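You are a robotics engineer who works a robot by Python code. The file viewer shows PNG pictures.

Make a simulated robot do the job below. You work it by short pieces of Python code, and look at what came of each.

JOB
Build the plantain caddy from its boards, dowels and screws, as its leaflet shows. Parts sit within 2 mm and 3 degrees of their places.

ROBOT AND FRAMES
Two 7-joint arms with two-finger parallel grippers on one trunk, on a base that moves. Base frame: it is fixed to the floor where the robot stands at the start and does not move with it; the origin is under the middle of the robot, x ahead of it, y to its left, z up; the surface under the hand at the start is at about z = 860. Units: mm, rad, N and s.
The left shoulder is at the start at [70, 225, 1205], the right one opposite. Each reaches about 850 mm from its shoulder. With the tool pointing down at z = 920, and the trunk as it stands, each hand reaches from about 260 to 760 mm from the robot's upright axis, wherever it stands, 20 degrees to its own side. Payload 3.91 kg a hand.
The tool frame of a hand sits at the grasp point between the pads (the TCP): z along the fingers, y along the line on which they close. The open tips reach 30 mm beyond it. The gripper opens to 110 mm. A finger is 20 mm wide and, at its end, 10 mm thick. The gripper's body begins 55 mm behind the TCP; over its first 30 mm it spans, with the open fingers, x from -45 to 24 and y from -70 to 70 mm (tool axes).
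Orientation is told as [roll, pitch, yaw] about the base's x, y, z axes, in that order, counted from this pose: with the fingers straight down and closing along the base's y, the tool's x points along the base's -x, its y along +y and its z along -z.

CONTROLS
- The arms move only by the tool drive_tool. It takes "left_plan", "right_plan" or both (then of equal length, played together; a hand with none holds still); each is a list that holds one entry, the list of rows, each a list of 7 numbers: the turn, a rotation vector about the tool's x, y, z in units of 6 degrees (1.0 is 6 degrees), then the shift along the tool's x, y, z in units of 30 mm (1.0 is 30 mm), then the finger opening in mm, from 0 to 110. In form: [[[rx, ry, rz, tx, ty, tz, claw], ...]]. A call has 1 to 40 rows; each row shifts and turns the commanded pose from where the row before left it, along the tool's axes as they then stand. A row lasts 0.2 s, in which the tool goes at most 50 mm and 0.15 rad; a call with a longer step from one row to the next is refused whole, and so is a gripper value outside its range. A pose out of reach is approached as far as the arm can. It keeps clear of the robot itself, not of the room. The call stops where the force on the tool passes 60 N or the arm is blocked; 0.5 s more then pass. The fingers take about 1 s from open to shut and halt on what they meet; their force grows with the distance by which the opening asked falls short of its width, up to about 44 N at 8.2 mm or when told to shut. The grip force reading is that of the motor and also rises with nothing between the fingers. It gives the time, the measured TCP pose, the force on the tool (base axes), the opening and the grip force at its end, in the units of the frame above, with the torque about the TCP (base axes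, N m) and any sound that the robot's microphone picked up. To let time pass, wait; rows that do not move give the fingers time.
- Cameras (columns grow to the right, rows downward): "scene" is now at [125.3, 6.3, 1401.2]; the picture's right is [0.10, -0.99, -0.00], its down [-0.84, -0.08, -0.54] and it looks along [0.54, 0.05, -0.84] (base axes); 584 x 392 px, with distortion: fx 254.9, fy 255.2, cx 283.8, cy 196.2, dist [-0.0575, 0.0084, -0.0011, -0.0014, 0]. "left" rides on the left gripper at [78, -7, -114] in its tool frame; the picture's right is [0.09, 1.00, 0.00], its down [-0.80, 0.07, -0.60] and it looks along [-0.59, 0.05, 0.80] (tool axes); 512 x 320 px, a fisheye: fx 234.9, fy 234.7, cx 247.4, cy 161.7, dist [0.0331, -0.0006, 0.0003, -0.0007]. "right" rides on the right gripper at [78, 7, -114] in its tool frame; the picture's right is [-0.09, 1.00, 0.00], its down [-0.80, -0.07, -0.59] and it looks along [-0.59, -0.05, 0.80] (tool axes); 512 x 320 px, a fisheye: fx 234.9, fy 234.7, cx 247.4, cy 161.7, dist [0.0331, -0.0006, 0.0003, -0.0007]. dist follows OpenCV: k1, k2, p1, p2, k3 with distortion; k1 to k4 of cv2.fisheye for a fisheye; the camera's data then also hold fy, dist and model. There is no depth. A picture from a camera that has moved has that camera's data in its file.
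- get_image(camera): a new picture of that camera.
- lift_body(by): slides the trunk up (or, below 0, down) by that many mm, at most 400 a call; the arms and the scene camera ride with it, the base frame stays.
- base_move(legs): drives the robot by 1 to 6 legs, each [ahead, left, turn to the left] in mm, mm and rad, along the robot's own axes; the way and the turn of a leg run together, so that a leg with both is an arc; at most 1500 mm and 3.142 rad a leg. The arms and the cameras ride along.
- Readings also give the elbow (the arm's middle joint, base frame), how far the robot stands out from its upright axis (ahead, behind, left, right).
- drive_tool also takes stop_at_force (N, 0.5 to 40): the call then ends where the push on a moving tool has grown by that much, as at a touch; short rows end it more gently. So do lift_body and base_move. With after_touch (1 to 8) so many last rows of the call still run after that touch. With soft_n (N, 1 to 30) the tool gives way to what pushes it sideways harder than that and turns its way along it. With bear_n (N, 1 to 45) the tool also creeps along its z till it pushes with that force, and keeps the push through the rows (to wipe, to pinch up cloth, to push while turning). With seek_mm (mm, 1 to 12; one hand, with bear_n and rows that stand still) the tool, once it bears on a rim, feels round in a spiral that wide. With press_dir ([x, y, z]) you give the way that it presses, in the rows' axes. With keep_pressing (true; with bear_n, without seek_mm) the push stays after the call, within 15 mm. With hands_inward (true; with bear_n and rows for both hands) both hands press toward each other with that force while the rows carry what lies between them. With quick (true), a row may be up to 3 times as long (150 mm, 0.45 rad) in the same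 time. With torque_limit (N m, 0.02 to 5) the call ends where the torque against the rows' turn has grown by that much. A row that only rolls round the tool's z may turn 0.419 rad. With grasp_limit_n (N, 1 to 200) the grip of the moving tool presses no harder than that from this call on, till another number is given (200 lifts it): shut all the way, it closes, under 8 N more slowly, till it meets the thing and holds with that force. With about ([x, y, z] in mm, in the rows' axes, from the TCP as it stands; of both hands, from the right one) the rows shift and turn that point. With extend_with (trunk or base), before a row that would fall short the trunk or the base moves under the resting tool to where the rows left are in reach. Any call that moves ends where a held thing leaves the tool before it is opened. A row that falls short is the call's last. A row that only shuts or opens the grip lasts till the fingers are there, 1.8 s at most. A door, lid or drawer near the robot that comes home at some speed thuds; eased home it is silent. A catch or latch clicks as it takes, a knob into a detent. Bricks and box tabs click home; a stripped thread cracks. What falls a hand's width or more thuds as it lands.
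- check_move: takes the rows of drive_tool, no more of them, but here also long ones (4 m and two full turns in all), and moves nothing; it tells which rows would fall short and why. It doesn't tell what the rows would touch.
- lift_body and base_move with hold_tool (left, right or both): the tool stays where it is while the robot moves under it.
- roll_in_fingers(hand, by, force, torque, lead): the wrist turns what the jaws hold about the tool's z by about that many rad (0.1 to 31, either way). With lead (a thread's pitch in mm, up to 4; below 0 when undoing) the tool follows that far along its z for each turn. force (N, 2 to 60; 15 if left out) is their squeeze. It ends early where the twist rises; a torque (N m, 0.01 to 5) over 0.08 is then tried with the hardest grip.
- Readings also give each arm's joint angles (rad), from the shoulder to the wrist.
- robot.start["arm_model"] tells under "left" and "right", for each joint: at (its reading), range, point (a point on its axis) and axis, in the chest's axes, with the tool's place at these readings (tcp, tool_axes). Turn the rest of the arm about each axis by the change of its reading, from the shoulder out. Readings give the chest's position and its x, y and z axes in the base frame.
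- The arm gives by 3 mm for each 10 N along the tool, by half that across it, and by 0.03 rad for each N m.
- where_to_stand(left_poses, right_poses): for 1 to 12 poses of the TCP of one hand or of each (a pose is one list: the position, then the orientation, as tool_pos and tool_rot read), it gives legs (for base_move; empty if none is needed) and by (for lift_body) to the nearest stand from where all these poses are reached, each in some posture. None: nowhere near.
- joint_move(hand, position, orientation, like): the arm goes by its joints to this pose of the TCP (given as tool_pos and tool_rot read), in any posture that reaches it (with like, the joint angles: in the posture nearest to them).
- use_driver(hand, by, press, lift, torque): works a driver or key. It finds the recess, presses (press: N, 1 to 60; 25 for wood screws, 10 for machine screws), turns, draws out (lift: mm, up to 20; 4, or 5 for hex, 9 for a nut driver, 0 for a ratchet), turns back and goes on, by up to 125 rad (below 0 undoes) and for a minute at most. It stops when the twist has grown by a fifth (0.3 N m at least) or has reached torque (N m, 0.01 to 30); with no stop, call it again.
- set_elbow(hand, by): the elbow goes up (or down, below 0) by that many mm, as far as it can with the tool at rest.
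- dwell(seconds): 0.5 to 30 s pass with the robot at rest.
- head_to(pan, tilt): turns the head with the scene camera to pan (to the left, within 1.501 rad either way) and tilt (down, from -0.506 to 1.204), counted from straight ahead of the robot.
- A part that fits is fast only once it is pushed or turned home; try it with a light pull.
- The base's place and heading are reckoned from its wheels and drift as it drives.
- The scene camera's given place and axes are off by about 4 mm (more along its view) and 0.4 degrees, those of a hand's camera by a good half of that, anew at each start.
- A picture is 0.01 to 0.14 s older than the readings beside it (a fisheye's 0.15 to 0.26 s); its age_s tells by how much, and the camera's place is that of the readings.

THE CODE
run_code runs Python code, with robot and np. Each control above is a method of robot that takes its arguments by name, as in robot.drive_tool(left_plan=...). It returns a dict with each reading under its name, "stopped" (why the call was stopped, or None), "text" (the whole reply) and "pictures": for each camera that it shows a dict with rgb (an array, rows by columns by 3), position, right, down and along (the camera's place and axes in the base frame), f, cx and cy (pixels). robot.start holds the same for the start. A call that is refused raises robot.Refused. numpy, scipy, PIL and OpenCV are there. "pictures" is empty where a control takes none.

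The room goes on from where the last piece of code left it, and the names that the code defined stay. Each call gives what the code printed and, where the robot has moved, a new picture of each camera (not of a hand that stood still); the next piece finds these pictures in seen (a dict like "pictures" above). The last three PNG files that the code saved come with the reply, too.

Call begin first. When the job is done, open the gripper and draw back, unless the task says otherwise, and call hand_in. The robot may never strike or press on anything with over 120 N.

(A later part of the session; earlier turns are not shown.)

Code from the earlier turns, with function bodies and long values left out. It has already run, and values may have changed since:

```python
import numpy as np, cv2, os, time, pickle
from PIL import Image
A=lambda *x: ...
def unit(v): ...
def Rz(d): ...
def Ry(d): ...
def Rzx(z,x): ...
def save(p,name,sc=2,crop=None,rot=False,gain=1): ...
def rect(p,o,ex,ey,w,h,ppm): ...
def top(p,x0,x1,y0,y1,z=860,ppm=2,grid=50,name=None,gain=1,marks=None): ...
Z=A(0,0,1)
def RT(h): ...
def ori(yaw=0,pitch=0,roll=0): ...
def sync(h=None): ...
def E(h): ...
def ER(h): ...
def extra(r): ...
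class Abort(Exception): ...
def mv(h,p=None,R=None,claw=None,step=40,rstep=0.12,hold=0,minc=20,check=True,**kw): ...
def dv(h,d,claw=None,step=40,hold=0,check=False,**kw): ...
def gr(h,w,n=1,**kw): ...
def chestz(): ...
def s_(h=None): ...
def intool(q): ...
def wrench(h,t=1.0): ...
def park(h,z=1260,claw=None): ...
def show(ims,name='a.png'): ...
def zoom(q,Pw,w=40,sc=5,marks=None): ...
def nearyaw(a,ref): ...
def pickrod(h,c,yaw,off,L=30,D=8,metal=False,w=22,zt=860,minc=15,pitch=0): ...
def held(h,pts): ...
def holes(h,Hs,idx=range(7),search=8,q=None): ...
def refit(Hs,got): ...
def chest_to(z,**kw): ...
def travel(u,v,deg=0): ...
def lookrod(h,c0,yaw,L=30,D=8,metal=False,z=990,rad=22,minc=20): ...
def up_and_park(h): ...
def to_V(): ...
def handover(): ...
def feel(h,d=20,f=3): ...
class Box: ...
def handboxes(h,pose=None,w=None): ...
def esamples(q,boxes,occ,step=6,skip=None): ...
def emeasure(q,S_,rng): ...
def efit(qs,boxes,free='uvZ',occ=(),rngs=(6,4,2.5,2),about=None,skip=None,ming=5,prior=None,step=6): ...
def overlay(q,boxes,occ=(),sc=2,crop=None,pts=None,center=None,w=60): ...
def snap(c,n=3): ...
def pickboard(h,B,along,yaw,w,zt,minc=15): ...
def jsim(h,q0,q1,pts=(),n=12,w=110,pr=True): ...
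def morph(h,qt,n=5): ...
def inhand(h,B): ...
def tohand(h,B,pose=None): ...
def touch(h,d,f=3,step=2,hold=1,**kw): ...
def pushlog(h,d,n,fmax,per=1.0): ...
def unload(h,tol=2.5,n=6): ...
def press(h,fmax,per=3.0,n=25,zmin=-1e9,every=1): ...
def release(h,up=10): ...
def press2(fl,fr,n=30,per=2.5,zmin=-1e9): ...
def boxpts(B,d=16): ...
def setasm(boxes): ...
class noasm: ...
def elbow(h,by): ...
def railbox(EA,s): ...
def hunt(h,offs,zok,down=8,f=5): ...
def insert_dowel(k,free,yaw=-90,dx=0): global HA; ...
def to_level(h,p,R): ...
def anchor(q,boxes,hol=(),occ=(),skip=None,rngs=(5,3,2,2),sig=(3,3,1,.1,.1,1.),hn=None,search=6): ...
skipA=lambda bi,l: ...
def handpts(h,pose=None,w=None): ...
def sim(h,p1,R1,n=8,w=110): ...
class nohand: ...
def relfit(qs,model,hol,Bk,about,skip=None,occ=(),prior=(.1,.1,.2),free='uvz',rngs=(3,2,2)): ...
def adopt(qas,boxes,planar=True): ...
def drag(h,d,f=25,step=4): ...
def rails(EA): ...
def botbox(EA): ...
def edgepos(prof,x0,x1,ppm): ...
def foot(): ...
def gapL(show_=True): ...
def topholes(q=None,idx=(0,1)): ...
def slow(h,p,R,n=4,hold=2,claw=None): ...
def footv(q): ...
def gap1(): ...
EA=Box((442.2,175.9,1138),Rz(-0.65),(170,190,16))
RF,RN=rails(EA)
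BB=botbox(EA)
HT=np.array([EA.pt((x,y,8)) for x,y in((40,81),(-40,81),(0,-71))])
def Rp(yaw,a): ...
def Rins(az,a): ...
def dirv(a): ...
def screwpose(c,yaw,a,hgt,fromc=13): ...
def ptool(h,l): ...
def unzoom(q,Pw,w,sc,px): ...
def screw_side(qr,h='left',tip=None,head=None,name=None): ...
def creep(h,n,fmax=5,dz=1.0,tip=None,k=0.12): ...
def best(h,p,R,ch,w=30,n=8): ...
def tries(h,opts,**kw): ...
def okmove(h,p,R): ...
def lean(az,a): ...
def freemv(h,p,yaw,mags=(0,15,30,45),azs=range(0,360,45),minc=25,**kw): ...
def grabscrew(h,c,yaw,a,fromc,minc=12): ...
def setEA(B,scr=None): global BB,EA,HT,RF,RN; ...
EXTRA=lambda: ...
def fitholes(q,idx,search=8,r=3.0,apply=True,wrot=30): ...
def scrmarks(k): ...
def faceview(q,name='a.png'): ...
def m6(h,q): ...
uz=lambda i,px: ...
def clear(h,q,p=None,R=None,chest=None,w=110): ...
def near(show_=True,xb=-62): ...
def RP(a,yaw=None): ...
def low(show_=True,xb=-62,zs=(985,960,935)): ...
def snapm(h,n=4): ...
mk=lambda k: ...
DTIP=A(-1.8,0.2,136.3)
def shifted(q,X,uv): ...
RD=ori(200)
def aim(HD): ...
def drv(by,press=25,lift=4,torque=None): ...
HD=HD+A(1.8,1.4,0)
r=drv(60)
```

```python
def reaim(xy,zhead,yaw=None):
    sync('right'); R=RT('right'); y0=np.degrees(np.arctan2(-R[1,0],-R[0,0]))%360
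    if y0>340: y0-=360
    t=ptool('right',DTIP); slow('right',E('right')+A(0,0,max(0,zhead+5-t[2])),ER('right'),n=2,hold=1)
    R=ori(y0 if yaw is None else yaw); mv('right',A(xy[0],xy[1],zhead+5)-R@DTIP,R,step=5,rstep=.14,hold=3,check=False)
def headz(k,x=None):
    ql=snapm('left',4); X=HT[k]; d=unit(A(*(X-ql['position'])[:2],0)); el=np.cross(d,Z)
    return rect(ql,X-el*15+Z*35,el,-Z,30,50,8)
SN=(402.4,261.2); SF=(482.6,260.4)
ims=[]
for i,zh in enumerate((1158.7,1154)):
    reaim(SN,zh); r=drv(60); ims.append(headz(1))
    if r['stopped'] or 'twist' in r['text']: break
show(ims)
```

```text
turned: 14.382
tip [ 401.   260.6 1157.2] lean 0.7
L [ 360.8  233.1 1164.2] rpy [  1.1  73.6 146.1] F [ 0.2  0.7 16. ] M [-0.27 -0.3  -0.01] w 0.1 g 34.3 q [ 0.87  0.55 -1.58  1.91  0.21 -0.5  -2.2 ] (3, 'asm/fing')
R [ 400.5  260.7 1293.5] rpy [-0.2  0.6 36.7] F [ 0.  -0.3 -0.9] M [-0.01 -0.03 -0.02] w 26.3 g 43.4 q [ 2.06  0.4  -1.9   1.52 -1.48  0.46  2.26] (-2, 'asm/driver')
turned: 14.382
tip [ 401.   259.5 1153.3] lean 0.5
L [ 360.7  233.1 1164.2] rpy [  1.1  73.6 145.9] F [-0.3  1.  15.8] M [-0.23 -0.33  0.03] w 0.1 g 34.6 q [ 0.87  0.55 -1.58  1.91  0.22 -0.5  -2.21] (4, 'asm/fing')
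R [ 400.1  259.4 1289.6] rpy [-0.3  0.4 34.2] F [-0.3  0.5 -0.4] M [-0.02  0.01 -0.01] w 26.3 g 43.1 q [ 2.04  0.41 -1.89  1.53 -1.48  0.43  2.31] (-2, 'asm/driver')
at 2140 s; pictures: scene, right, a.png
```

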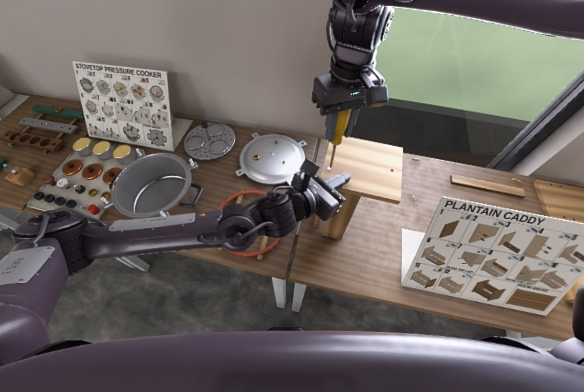

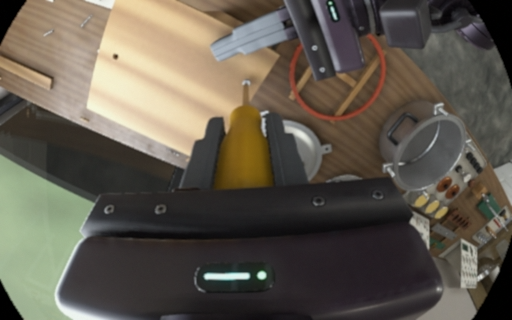

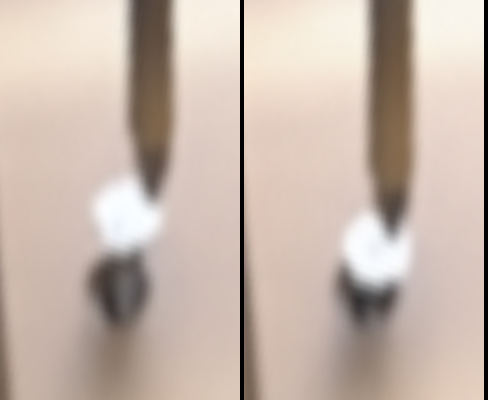

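```python
dv('right',(0,0,32),step=10); mv('right',A(*SF,1185)-RD@DTIP,RD,minc=5); ims=[]
zh=1164.2
for i in range(3):
    reaim(SF,zh,200 if i==0 else None); r=drv(60); ims.append(headz(0)); zh-=r['turned']/6.283*1.8; print('est head',round(zh,1))
    if r['stopped'] or 'twist' in r['text']: break
show(ims)
```

```text
turned: 12.27
tip [ 480.7  259.8 1163.2] lean 1.0
L [ 360.9  233.1 1164.1] rpy [  1.1  73.8 146. ] F [-0.6 -0.4 15.8] M [-0.25 -0.34  0.01] w 0.1 g 33.8 q [ 0.86  0.55 -1.58  1.9   0.22 -0.49 -2.21] (3, 'asm/fing')
R [ 481.4  259.2 1299.5] rpy [ 0.2  1.  20.3] F [-0.7 -0.4 -1.2] M [-0.03  0.02  0.01] w 26.3 g 43.5 q [ 2.03  0.23 -2.06  1.07 -1.48  0.58  2.24] (0, 'asm/driver')
est head 1160.7
turned: 3.491
tip [ 480.9  258.8 1161.5] lean 0.7
L [ 360.8  233.  1164.2] rpy [  1.1  73.6 145.9] F [-0.5  0.7 15.1] M [-0.22 -0.31 -0.02] w 0.1 g 34.1 q [ 0.87  0.55 -1.58  1.91  0.22 -0.5  -2.21] (3, 'asm/fing')
R [ 480.9  257.9 1297.8] rpy [ 0.3  0.7 10.2] F [-0.  -0.1 -0.7] M [-0.04 -0.01 -0.01] w 26.3 g 43.8 q [ 2.03  0.25 -2.04  1.1  -1.48  0.56  2.43] (-1, 'asm/driver')
est head 1159.7
turned: 14.172
tip [ 481.   259.7 1158.3] lean 1.2
L [ 361.1  233.2 1164.1] rpy [  1.2  73.6 146. ] F [-0.4 -0.2 15.4] M [-0.24 -0.32 -0.02] w 0.1 g 34.1 q [ 0.86  0.54 -1.59  1.9   0.23 -0.49 -2.21] (2, 'asm/fing')
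R [ 482.1  259.8 1294.6] rpy [ 0.   1.2 17. ] F [-0.8 -0.1 -0.7] M [-0.02  0.01 -0.02] w 26.3 g 43.4 q [ 2.01  0.23 -2.05  1.07 -1.48  0.56  2.3 ] (-1, 'asm/driver')
est head 1155.6
at 2330 s; pictures: scene, right, a.png
```

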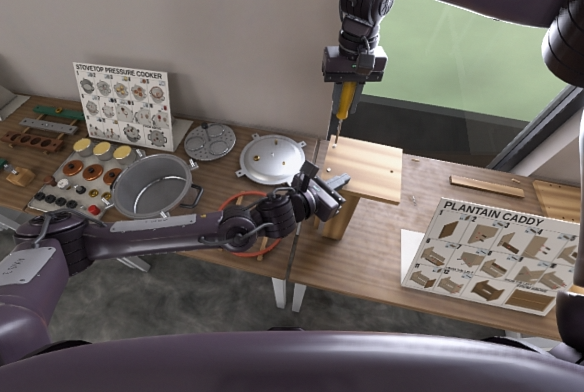

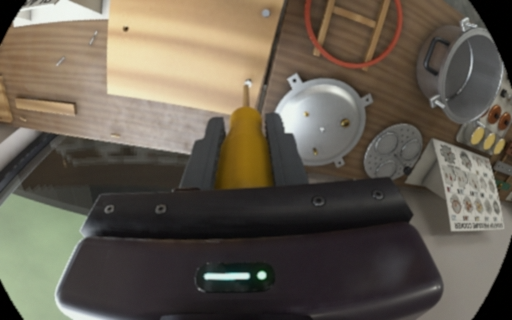

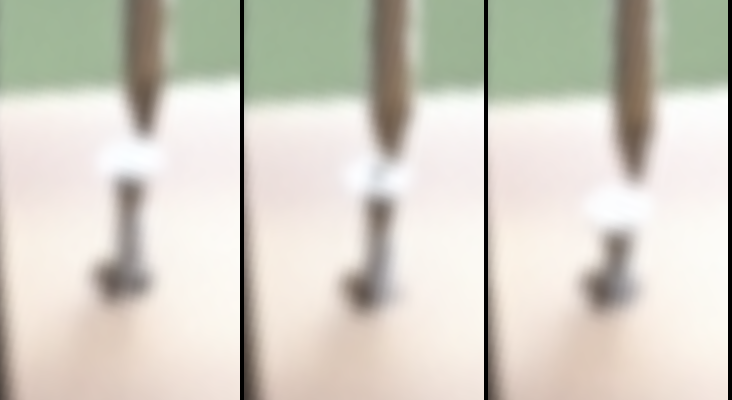

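```python
ims=[]
for i in range(3):
    r=drv(60); ims.append(headz(0)); zh-=r['turned']/6.283*1.8; print('est head',round(zh,1))
    if r['stopped'] or extra(r).count('|') or len(extra(r))>20: break
show(ims)
```

```text
turned: 18.937
tip [ 479.6  258.8 1153.2] lean 1.4
L [ 361.5  233.7 1164.4] rpy [  0.7  72.6 145.6] F [-0.2  0.1  4.2] M [-0.05 -0.08 -0.03] w 0.1 g 34.1 q [ 0.87  0.55 -1.58  1.91  0.2  -0.51 -2.2 ] (2, 'asm/fing')
R [ 481.2  259.1 1289.5] rpy [ 0.2  1.4 33. ] F [-0.3  0.3 -1.5] M [-0.01 -0.03 -0.01] w 26.3 g 44.2 q [ 2.    0.23 -2.04  1.08 -1.48  0.55  2.04] (-1, 'asm/driver')
est head 1150.2
turned: 12.287
tip [ 479.5  258.8 1148.9] lean 0.9
L [ 360.7  234.1 1173.3] rpy [  0.7  72.1 145.6] F [-0.2 -0.1 -0.4] M [ 0.01 -0.01 -0.05] w 0.1 g 34.2 q [ 0.88  0.55 -1.56  1.94  0.17 -0.54 -2.18] (12, 'asm/fing')
R [ 479.6  259.4 1285.2] rpy [-0.3  0.9 14.2] F [ 0.1 -0.2 -0.7] M [ 0.03  0.01 -0.04] w 26.3 g 44.2 q [ 2.    0.26 -2.01  1.12 -1.48  0.51  2.39] (3, 'asm/driver')
est head 1146.7
turned: 4.224 | stopped: it turns no further
tip [ 475.8  259.6 1149.8] lean 1.3
L [ 360.9  235.6 1175.4] rpy [  0.7  72.1 145.6] F [1.  1.  1.2] M [-0.03  0.02 -0.03] w 0.1 g 34.0 q [ 0.89  0.55 -1.56  1.94  0.16 -0.54 -2.17] (13, 'asm/fing')
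R [ 477.   260.  1286.1] rpy [-0.1  1.3 18.3] F [ 0.1  0.6 -0.2] M [-0.01 -0.01 -0.01] w 26.3 g 44.0 q [ 2.    0.26 -2.01  1.12 -1.48  0.52  2.31] (4, 'asm/driver')
est head 1145.5
at 2457 s; pictures: scene, right, left, a.png
```

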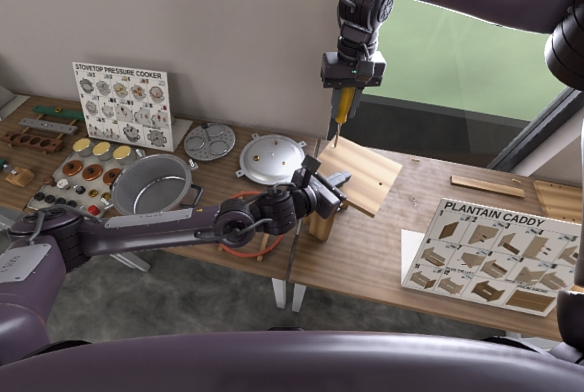

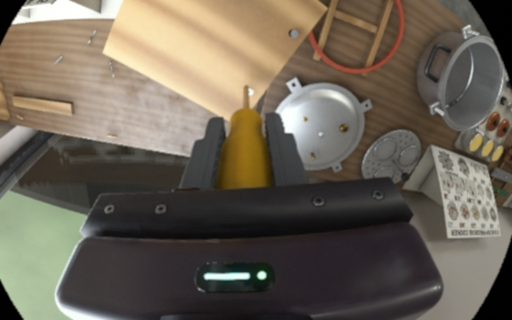

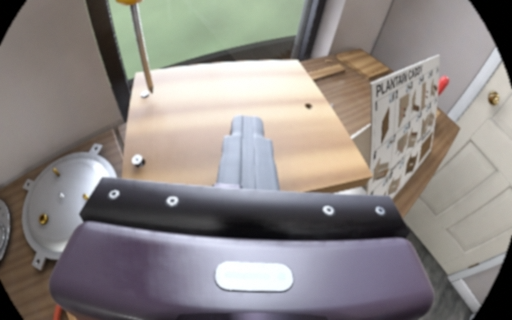

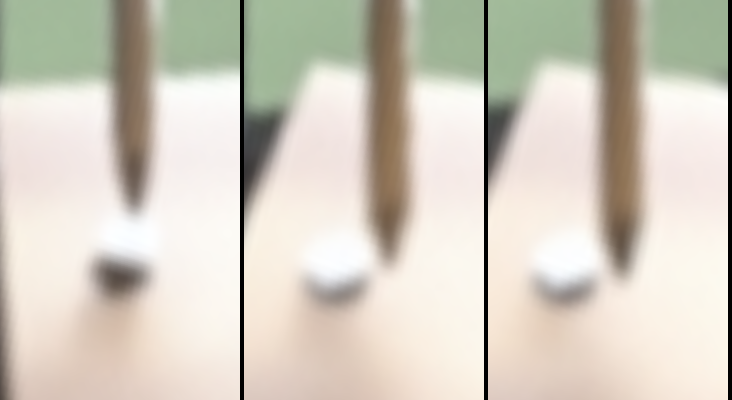

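```python
sync(); dv('right',(0,0,30),step=10,hold=1); dv('left',(0,0,25),step=10,hold=3)
mv('right',(440,215,1345),ori(100),hold=3,check=False); qa=snap('right',4); ql=snap('left',4)
qa['occ']=qa['occ']+[Box(qa['tool'][0],qa['tool'][1],(32,32,110)),Box(qa['tool'][0]+qa['tool'][1]@A(0,0,95),qa['tool'][1],(8,8,90))]
top(qa,280,620,20,380,z=1146,ppm=2.5,name='a.png'); top(ql,280,620,20,380,z=1146,ppm=2.5,name='b.png')
```

```text
at 2463 s; pictures: scene, right, left, a.png, b.png
```

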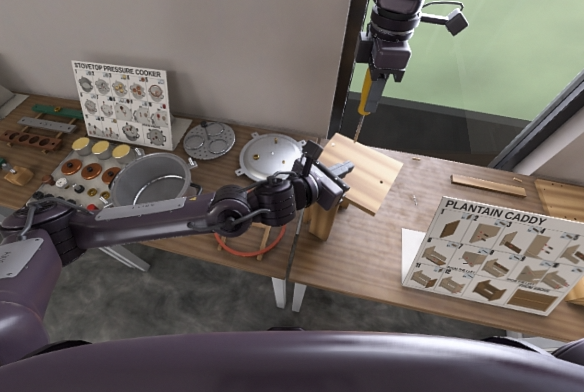

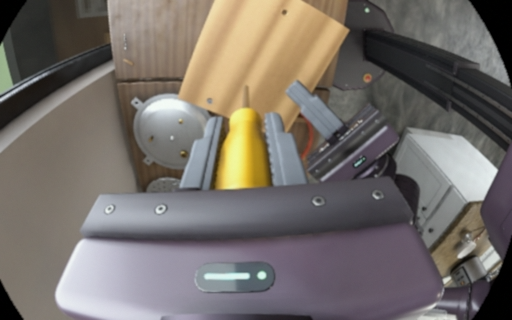

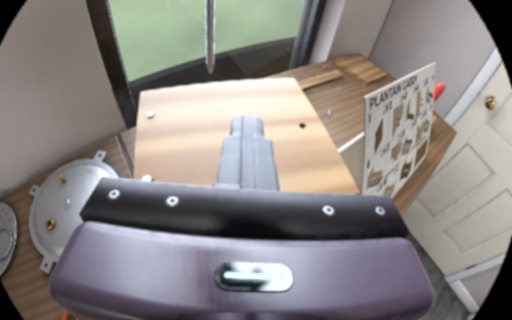

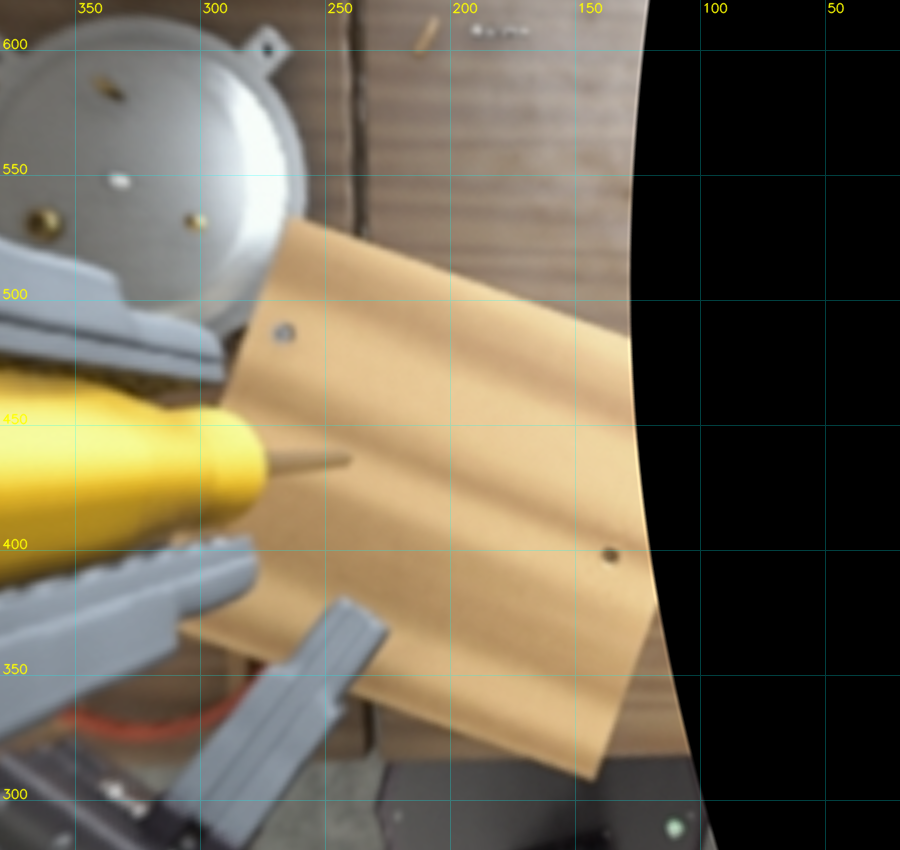

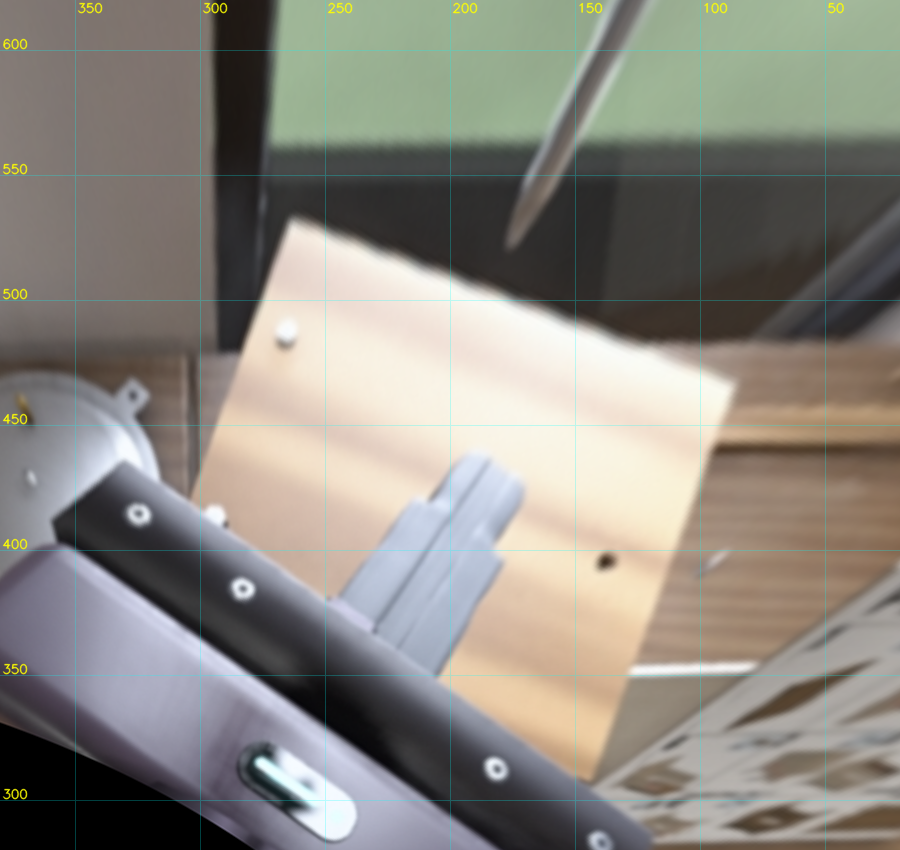

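```python
B=Box((421,204,1138),Rz(-20),(170,190,16)); B,=efit([qa,ql],[B],rngs=(10,6,3,2)); SC=[]; setEA(B); print(EA,HT.round(1)); fitholes(qa,(2,),apply=False)
ex,ey=EA.R[:,0],EA.R[:,1]
mv('left',(300,320,1200),Rins(-40,12),minc=10)
mv('left',EA.pt((-85,140,-18)),Rins(-62,0),claw=60,hold=4,minc=10); s_('left'); ql=snap('left',5)
show([zoom(ql,HT[k],18,10,[HT[k]]) for k in(1,0)]); Image.fromarray(overlay(ql,[EA,RF,RN,BB],sc=3,crop=(100,0,450,190))).save('b.png')
```

```text
fit shift [-0.33 -0.38  0.  ] turn deg [ 0.  0. -0.] n 136 med px 0.21
Box([ 420.7  203.6 1138. ], rot [  0.   0. -20.]) [[ 486.   266.  1146. ]
 [ 410.8  293.4 1146. ]
 [ 396.4  136.9 1146. ]]
holes {2: [1.7, -1.0]}
Traceback (most recent call last):
  File "code209", line 4, in <module>
    mv('left',EA.pt((-85,140,-18)),Rins(-62,0),claw=60,hold=4,minc=10); s_('left'); ql=snap('left',5)
    ~~^^^^^^^^^^^^^^^^^^^^^^^^^^^^^^^^^^^^^^^^^^^^^^^^^^^^^^^^^^^^^^^^
Abort: clearance (0, 'asm/fing')
at 2464 s; pictures: scene, left
```

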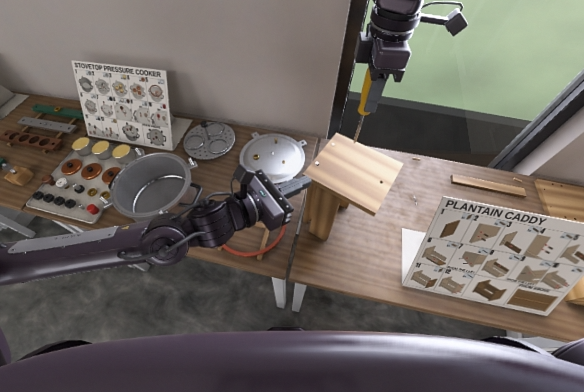

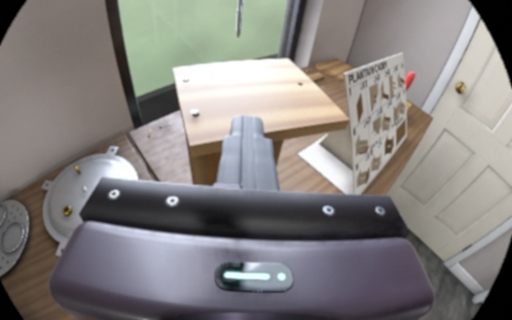

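```python
mv('left',EA.pt((-125,160,50)),Rins(-55,8),minc=10)
mv('left',EA.pt((-60,150,-35)),Rins(-85,0),claw=60,hold=4,minc=10); s_('left'); ql=snap('left',5)
show([zoom(ql,HT[k],18,10,[HT[k]]) for k in(1,0)]); Image.fromarray(overlay(ql,[EA,RF,RN,BB],sc=3,crop=(100,0,450,190))).save('b.png')
```

```text
L [ 413.8  363.3 1103.2] rpy [ 37.3  89.8 132.4] F [0.3 0.  0.6] M [-0.01 -0.02  0.03] w 59.7 g 0.0 q [ 1.04  0.39 -1.65  0.86 -0.07  1.24 -2.21] (17, 'asm/fing')
at 2469 s; pictures: scene, left, a.png, b.png
```

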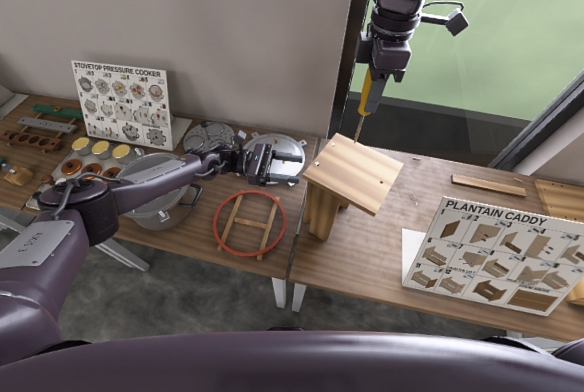

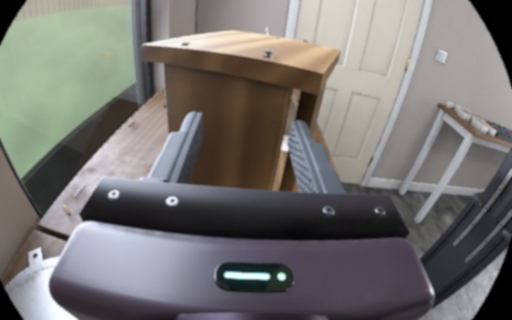

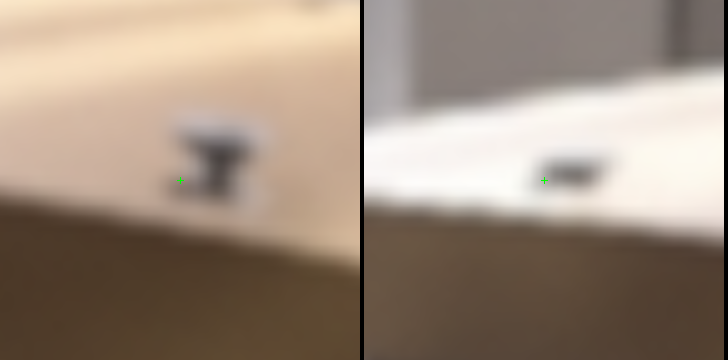

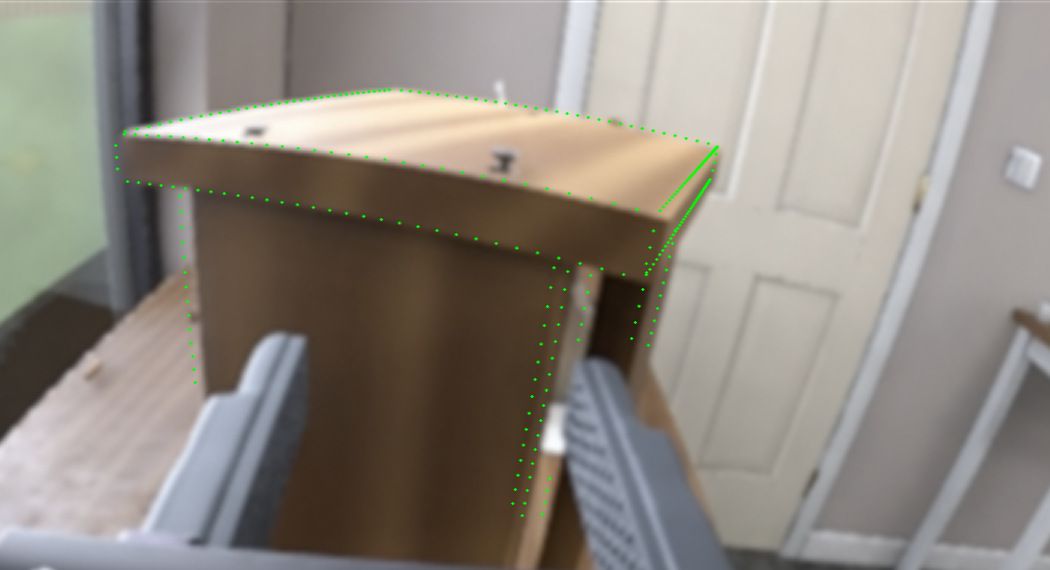

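```python
B,=efit([ql],[EA,RF,RN,BB][:1],rngs=(6,4,2.5,2)); print(B)
mv('left',EA.pt((-125,165,-40)),Rins(-60,0),claw=84,minc=10); mv('left',EA.pt((-150,90,-48)),Rins(-35,0),minc=10)
mv('left',EA.pt((-130,23,-48)),RP(0),hold=3,minc=8); s_('left'); ql=snap('left',4)
Image.fromarray(overlay(ql,[EA,RF,RN,BB],sc=3,crop=(80,0,430,190))).save('a.png')
```

```text
fit shift [-1.84  3.06  0.  ] turn deg [0.   0.   0.41] n 182 med px 0.25
Box([ 418.8  206.7 1138. ], rot [  0.     0.   -19.59])
L [ 306.5  270.4 1089. ] rpy [-59.3  89.8 100.7] F [0.6 0.  0.4] M [ 0.    0.01 -0.03] w 84.5 g 0.0 q [ 0.3   0.48 -1.48  1.75  0.81 -0.07 -2.71] (23, 'asm/fing')
at 2473 s; pictures: scene, left, a.png
```

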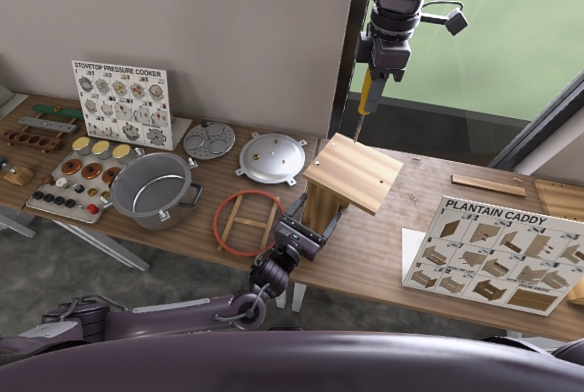

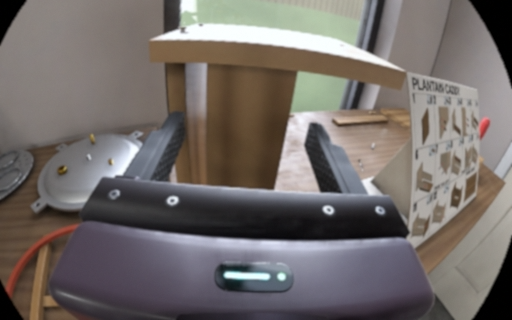

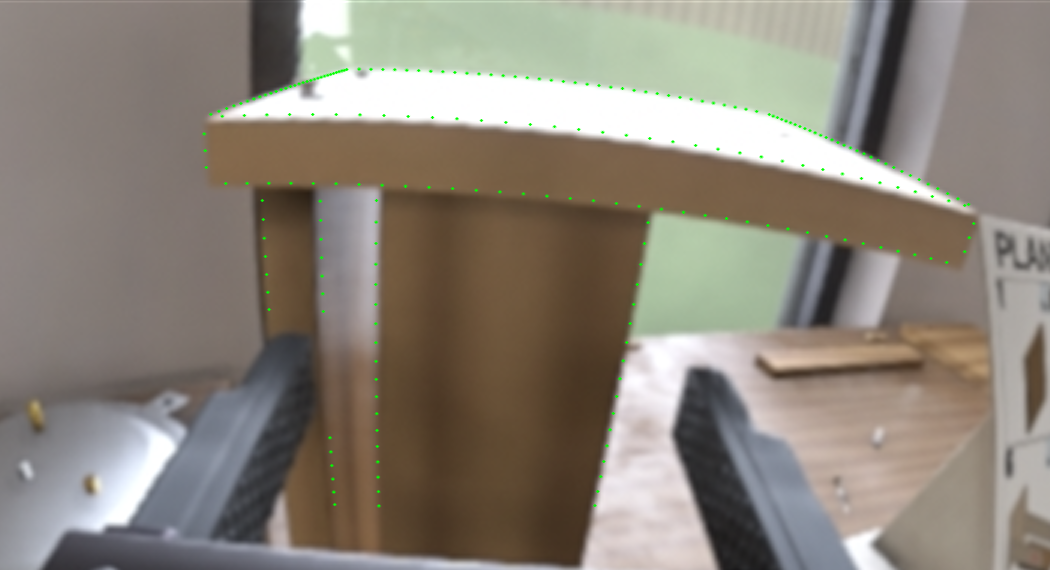

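```python
gr('left',73,3); slow('left',EA.pt((-94,23,-48)),RP(0),n=12,hold=3); s_('left'); gr('left',0); print(wrench('left',1)); s_('left')
mv('right',HT[0]+A(-12,-18,25)-RD@DTIP,RD,hold=3,minc=5); qr=snap('right',4); ql=snap('left',4)
fitholes(qr,(2,),apply=False)
show([zoom(qr,HT[0],16,10,[HT[0]+A(0,0,2.5)]),zoom(ql,HT[0]+A(0,0,10),25,7,[HT[0],HT[1]])])
```

```text
L [ 340.8  257.9 1089.4] rpy [-46.4  89.7 113.8] F [-0.   0.2  0.9] M [0.03 0.   0.01] w 73.6 g 0.0 q [ 0.35  0.4  -1.45  1.65  0.75 -0.09 -2.68] (0, 'asm/fing')
(array([-0.69, -0.64,  0.2 ]), array([-0.03,  0.02, -0.12]))
L [ 338.9  256.8 1088.1] rpy [  84.5   89.9 -115.5] F [-0.7 -0.6  0.2] M [-0.03  0.02 -0.12] w 63.7 g 44.3 q [ 0.35  0.4  -1.45  1.65  0.75 -0.09 -2.67] (0, 'asm/fing')
holes {2: [0.7, 1.7]}
at 2484 s; pictures: scene, right, left, a.png
```

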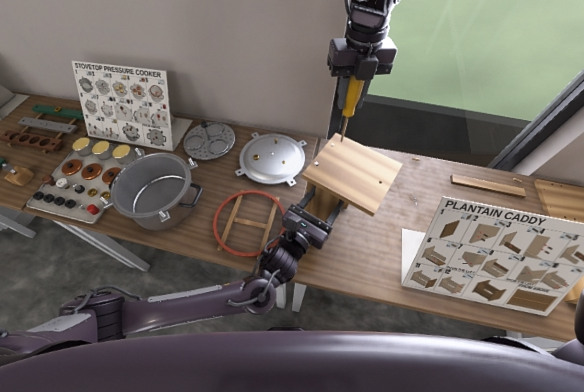

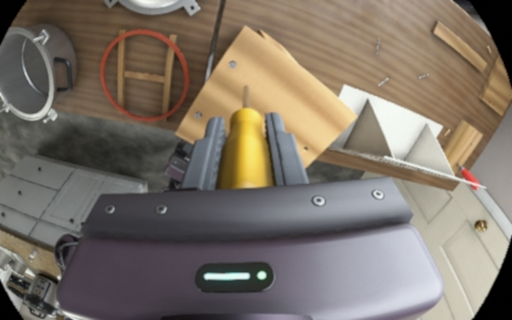

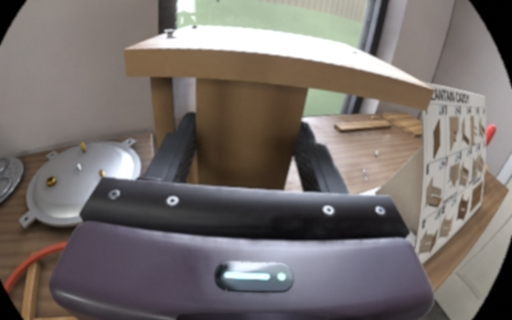

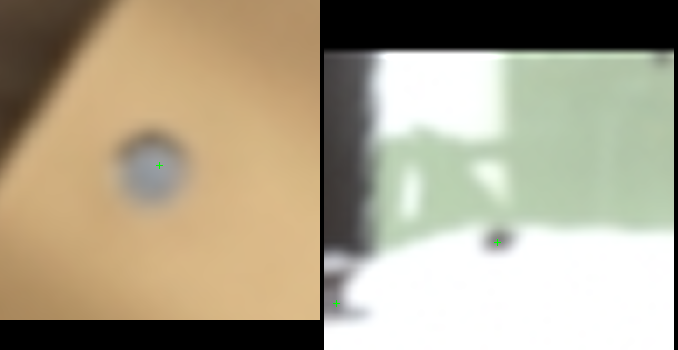

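```python
def headpos(q,X0,search=7):
    ppm=4; H=search+8; im=top(q,X0[0]-H,X0[0]+H,X0[1]-H,X0[1]+H,z=X0[2],ppm=ppm,grid=0).astype(np.float32)
    s=(im[...,0]-im[...,2])/(im[...,0]+im[...,2]+1); s=np.clip(1-s/np.median(s),0,1)*np.clip(im[...,2]/np.median(im[...,2]),0,1)
    n=s.shape[0]; yy,xx=np.mgrid[:n,:n]/ppm-H; k=(np.hypot(*(np.mgrid[-20:21,-20:21]/ppm))<4.0).astype(np.float32); r=cv2.filter2D(s,-1,k/k.sum()); r[np.hypot(xx,yy)>search]=0
    j,i=np.unravel_index(r.argmax(),r.shape); c=A(xx[j,i],yy[j,i])
    for it in range(4):
        w=np.clip(s/r.max()-.2,0,.7)*(np.hypot(xx-c[0],yy-c[1])<5.8); c=A((w*xx).sum(),(w*yy).sum())/w.sum()
    return A(X0[0]-c[1],X0[1]-c[0],X0[2]),float(r.max())
def aimat(k,hz,yaw=200,X0=None):
    """look at the head from 14 mm aside, then set the tip 5 mm over it"""
    R=ori(yaw); X0=HT[k]+A(0,0,hz) if X0 is None else A(X0)
    if ptool('right',DTIP)[2]<X0[2]+9: slow('right',E('right')+A(0,0,X0[2]+10-ptool('right',DTIP)[2]),ER('right'),n=3,hold=1)
    mv('right',X0+A(0,0,10)-R[:,0]*12-R@DTIP,R,step=15,rstep=.14,hold=4,minc=-5); q=snap('right',4); X,sc=headpos(q,X0); print('head',X.round(1),(X-X0).round(1),round(sc,2))
    if sc<.35: raise Abort('head not seen')
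    d=X+A(0,0,5)-(q['tool'][0]+q['tool'][1]@DTIP); slow('right',E('right')+d,R,n=4,hold=3); return X,zoom(q,X,14,10,[X])
def side(k):
    ql=snapm('left',4); return zoom(ql,HT[k]+A(0,0,4),16,9,[HT[k]])
X,im=aimat(0,2.5); im1=side(0); r=drv(20); show([im,im1,side(0)])
```

```text
head [ 485.4  265.9 1148.5] [-0.6 -0.2  0. ] 0.77
turned: 10.175 | stopped: the twist has grown
tip [ 484.2  264.9 1141.8] lean 1.4
L [ 339.1  258.3 1088.7] rpy [-59.1  90.  101.1] F [-1.6  0.  -0.6] M [-0.15  0.15  0.  ] w 63.7 g 43.9 q [ 0.35  0.4  -1.45  1.65  0.75 -0.08 -2.67] (0, 'asm/fing')
R [ 482.3  265.7 1278.1] rpy [-0.8  1.2 98.8] F [0.  1.3 1.2] M [0.09 0.11 0.02] w 26.3 g 43.8 q [ 1.98  0.24 -1.99  1.1  -1.48  0.47  0.91] (-1, 'asm/driver')
at 2531 s; pictures: scene, right, left, a.png
```

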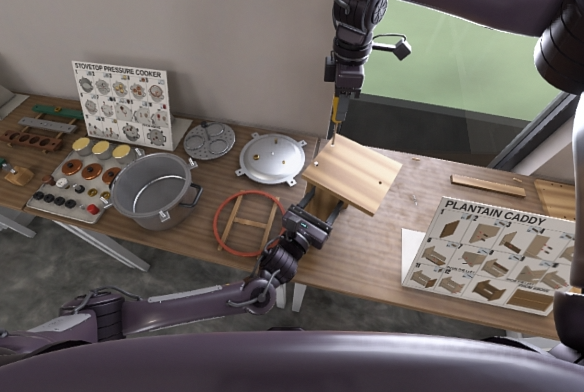

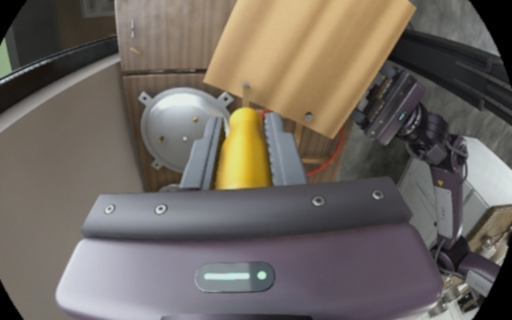

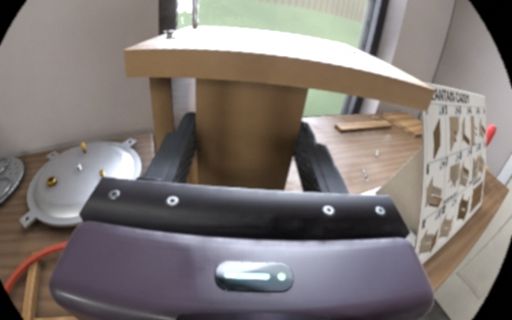

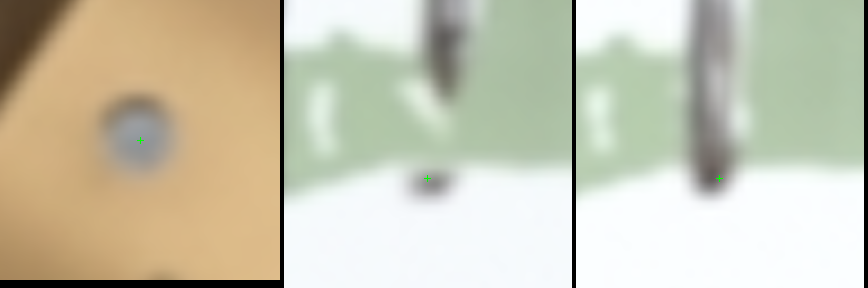

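```python
slow('right',E('right')+A(0,0,8),ER('right'),n=4,hold=1); dv('right',(0,0,14),step=7,hold=2); im0=side(0)
X,im=aimat(1,5); ims=[im0,im]
for i in range(2):
    r=drv(30); ims.append(side(1))
    if r['stopped']: break
show(ims)
```

```text
head [ 410.5  294.7 1151. ] [-0.3  1.3  0. ] 0.83
turned: 17.034
tip [ 407.7  289.3 1147.1] lean 1.7
L [ 339.1  257.1 1089.6] rpy [163.1  89.7 -37.3] F [ 0.1 -0.7 -0.5] M [-0.09 -0.03 -0.17] w 63.7 g 44.1 q [ 0.35  0.4  -1.45  1.64  0.75 -0.08 -2.67] (0, 'asm/fing')
R [ 409.4  290.8 1283.4] rpy [ 0.   1.7 47.6] F [-0.2 -0.  -0.9] M [-0.02  0.01  0.01] w 26.3 g 44.6 q [ 2.02  0.28 -1.91  1.38 -1.48  0.48  2.05] (5, 'asm/driver')
turned: 1.85 | stopped: the twist has grown
tip [ 412.7  293.4 1142. ] lean 1.8
L [ 339.3  256.8 1089.7] rpy [168.9  89.8 -31.4] F [-0.6  0.1  0.6] M [-0.04  0.02 -0.16] w 63.7 g 43.4 q [ 0.35  0.4  -1.45  1.64  0.75 -0.08 -2.67] (0, 'asm/fing')
R [ 410.4  292.3 1278.3] rpy [  -0.2    1.8 -162.7] F [-1.3  0.3  0.1] M [ 0.    0.13 -0.01] w 26.7 g 43.7 q [ 2.04  0.32 -1.93  1.46 -1.4   0.43 -0.5 ] (3, 'asm/driver')
at 2615 s; pictures: scene, right, left, a.png
```

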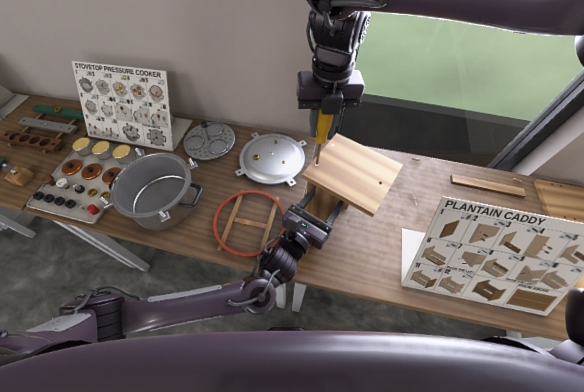

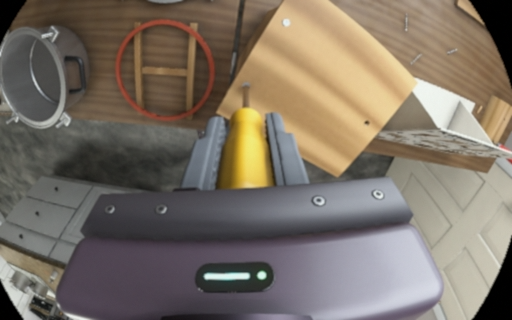

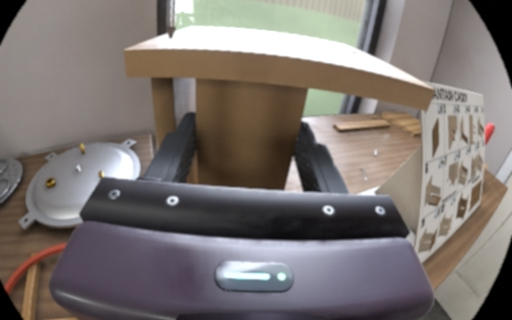

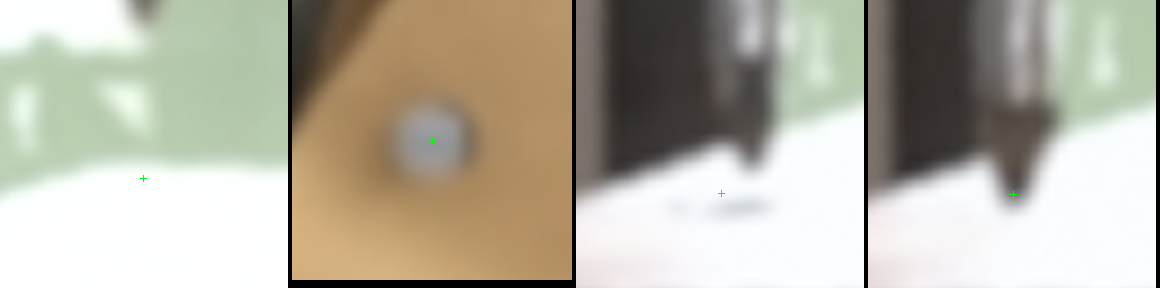

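```python
slow('right',E('right')+A(0,0,8),ER('right'),n=4,hold=1); dv('right',(0,0,25),step=8)
mv('right',(400,200,1350),ori(150),minc=5,hold=2); qr=snap('right',4)
gr('left',73,3); slow('left',E('left')-EA.R[:,0]*32,ER('left'),n=8,hold=1)
mv('left',EA.pt((-128,81,-48)),RP(0),claw=30,step=15,hold=3,minc=5); near(xb=-62)
Image.fromarray(np.hstack([zoom(qr,HT[0],16,10),zoom(qr,HT[1],16,10),zoom(intool(qr),DTIP,16,10,[DTIP])])).save('b.png')
```

```text
corner 94.4 outer [89.6 89.6 90.1] inner [74.3 74.4 74.5] tcp [-127.8   81.7  -49.2] cam y 87.7
at 2624 s; pictures: scene, right, left, a.png, b.png
```

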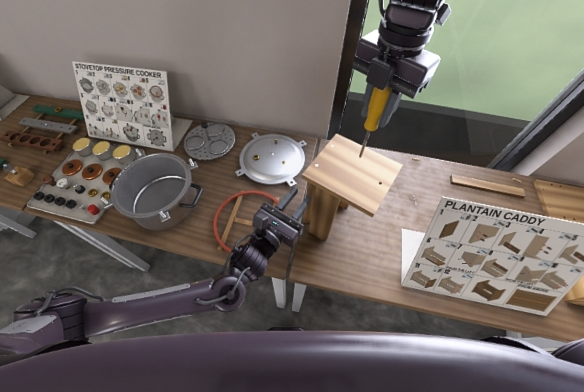

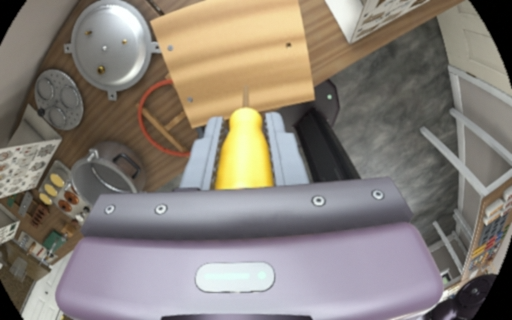

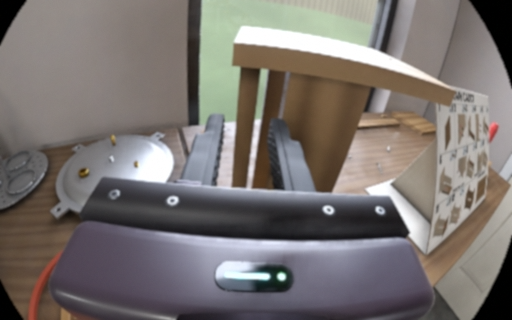

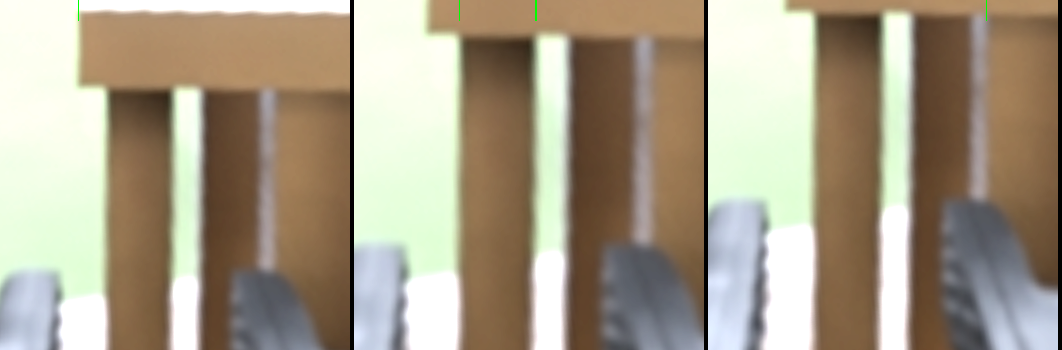

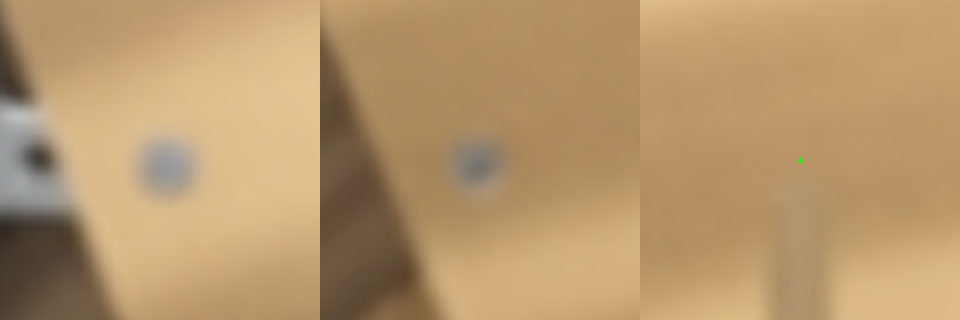

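```python
mv('left',(300,390,1130),Rzx((0.62,-0.55,-0.5),(0,0,1)),claw=60,minc=10); s_('left'); elbow('left',110); elbow('left',100)
mv('left',(260,450,1230),ori(-170)); park('left',1350); 
mv('right',(365,140,1368),Rz(15)@Ry(-8)@ori(130)); s_()
travel(70,-400); s_(); print(chestz()); qs_=snap('scene'); save(qs_,'a.png',2)
```

```text
L [ 300.4  391.5 1129.8] rpy [  0.2  58.8 138.8] F [-0.  -0.1 -1.2] M [0.   0.01 0.02] w 60.0 g 0.0 q [ 0.76  1.06 -1.31  2.11 -0.27 -0.23 -2.09] (72, 'asm/fing')
elbow [   4.  735. 1437.] [ 1.6   0.93 -2.33  2.1   0.16 -0.22 -1.83] 
elbow [  26.  727. 1459.] [ 1.74  0.84 -2.5   2.11  0.27 -0.23 -1.75] left hand out of reach, approached as far as the arm can: ro
L [ 224.2  563.8 1348.7] rpy [ 15.1  -0.2 -74.9] F [ 0.4  0.6 -0.4] M [-0.02  0.01  0.  ] w 60.0 g 0.2 q [ 2.59  0.95 -2.14  2.19 -1.38  0.38  1.15] (323, 'asm/fing')
R [ 367.3  142.5 1366.3] rpy [ -5.8   5.3 144.6] F [ 0.3  0.  -1. ] M [-0.02  0.04  0.01] w 26.5 g 43.9 q [ 2.61  0.75 -2.23  1.98 -1.34  0.57  0.4 ] (83, 'asm/driver')
base [-129.19  220.66    0.01] None
base [-127.38  -20.63    0.3 ] None
base [  70.73 -405.63   -0.33] None
L [ 501.3 -182.8 1351.1] rpy [ 15.2  -0.1 -90.7] F [-0.1 -0.9 -0.5] M [ 0.01 -0.01 -0.02] w 60.0 g 0.0 q [ 2.59  0.96 -2.14  2.2  -1.39  0.38  1.15] (186, 'leaf/fing')
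R [ 521.6 -627.  1366.5] rpy [ -6.2   5.4 128.9] F [-0.6 -0.5 -0.7] M [ 0.02 -0.03  0.04] w 26.5 g 43.9 q [ 2.61  0.75 -2.22  2.   -1.34  0.56  0.41] (60, 'wall/upper')
1442.2
at 2644 s; pictures: scene, right, left, a.png
```

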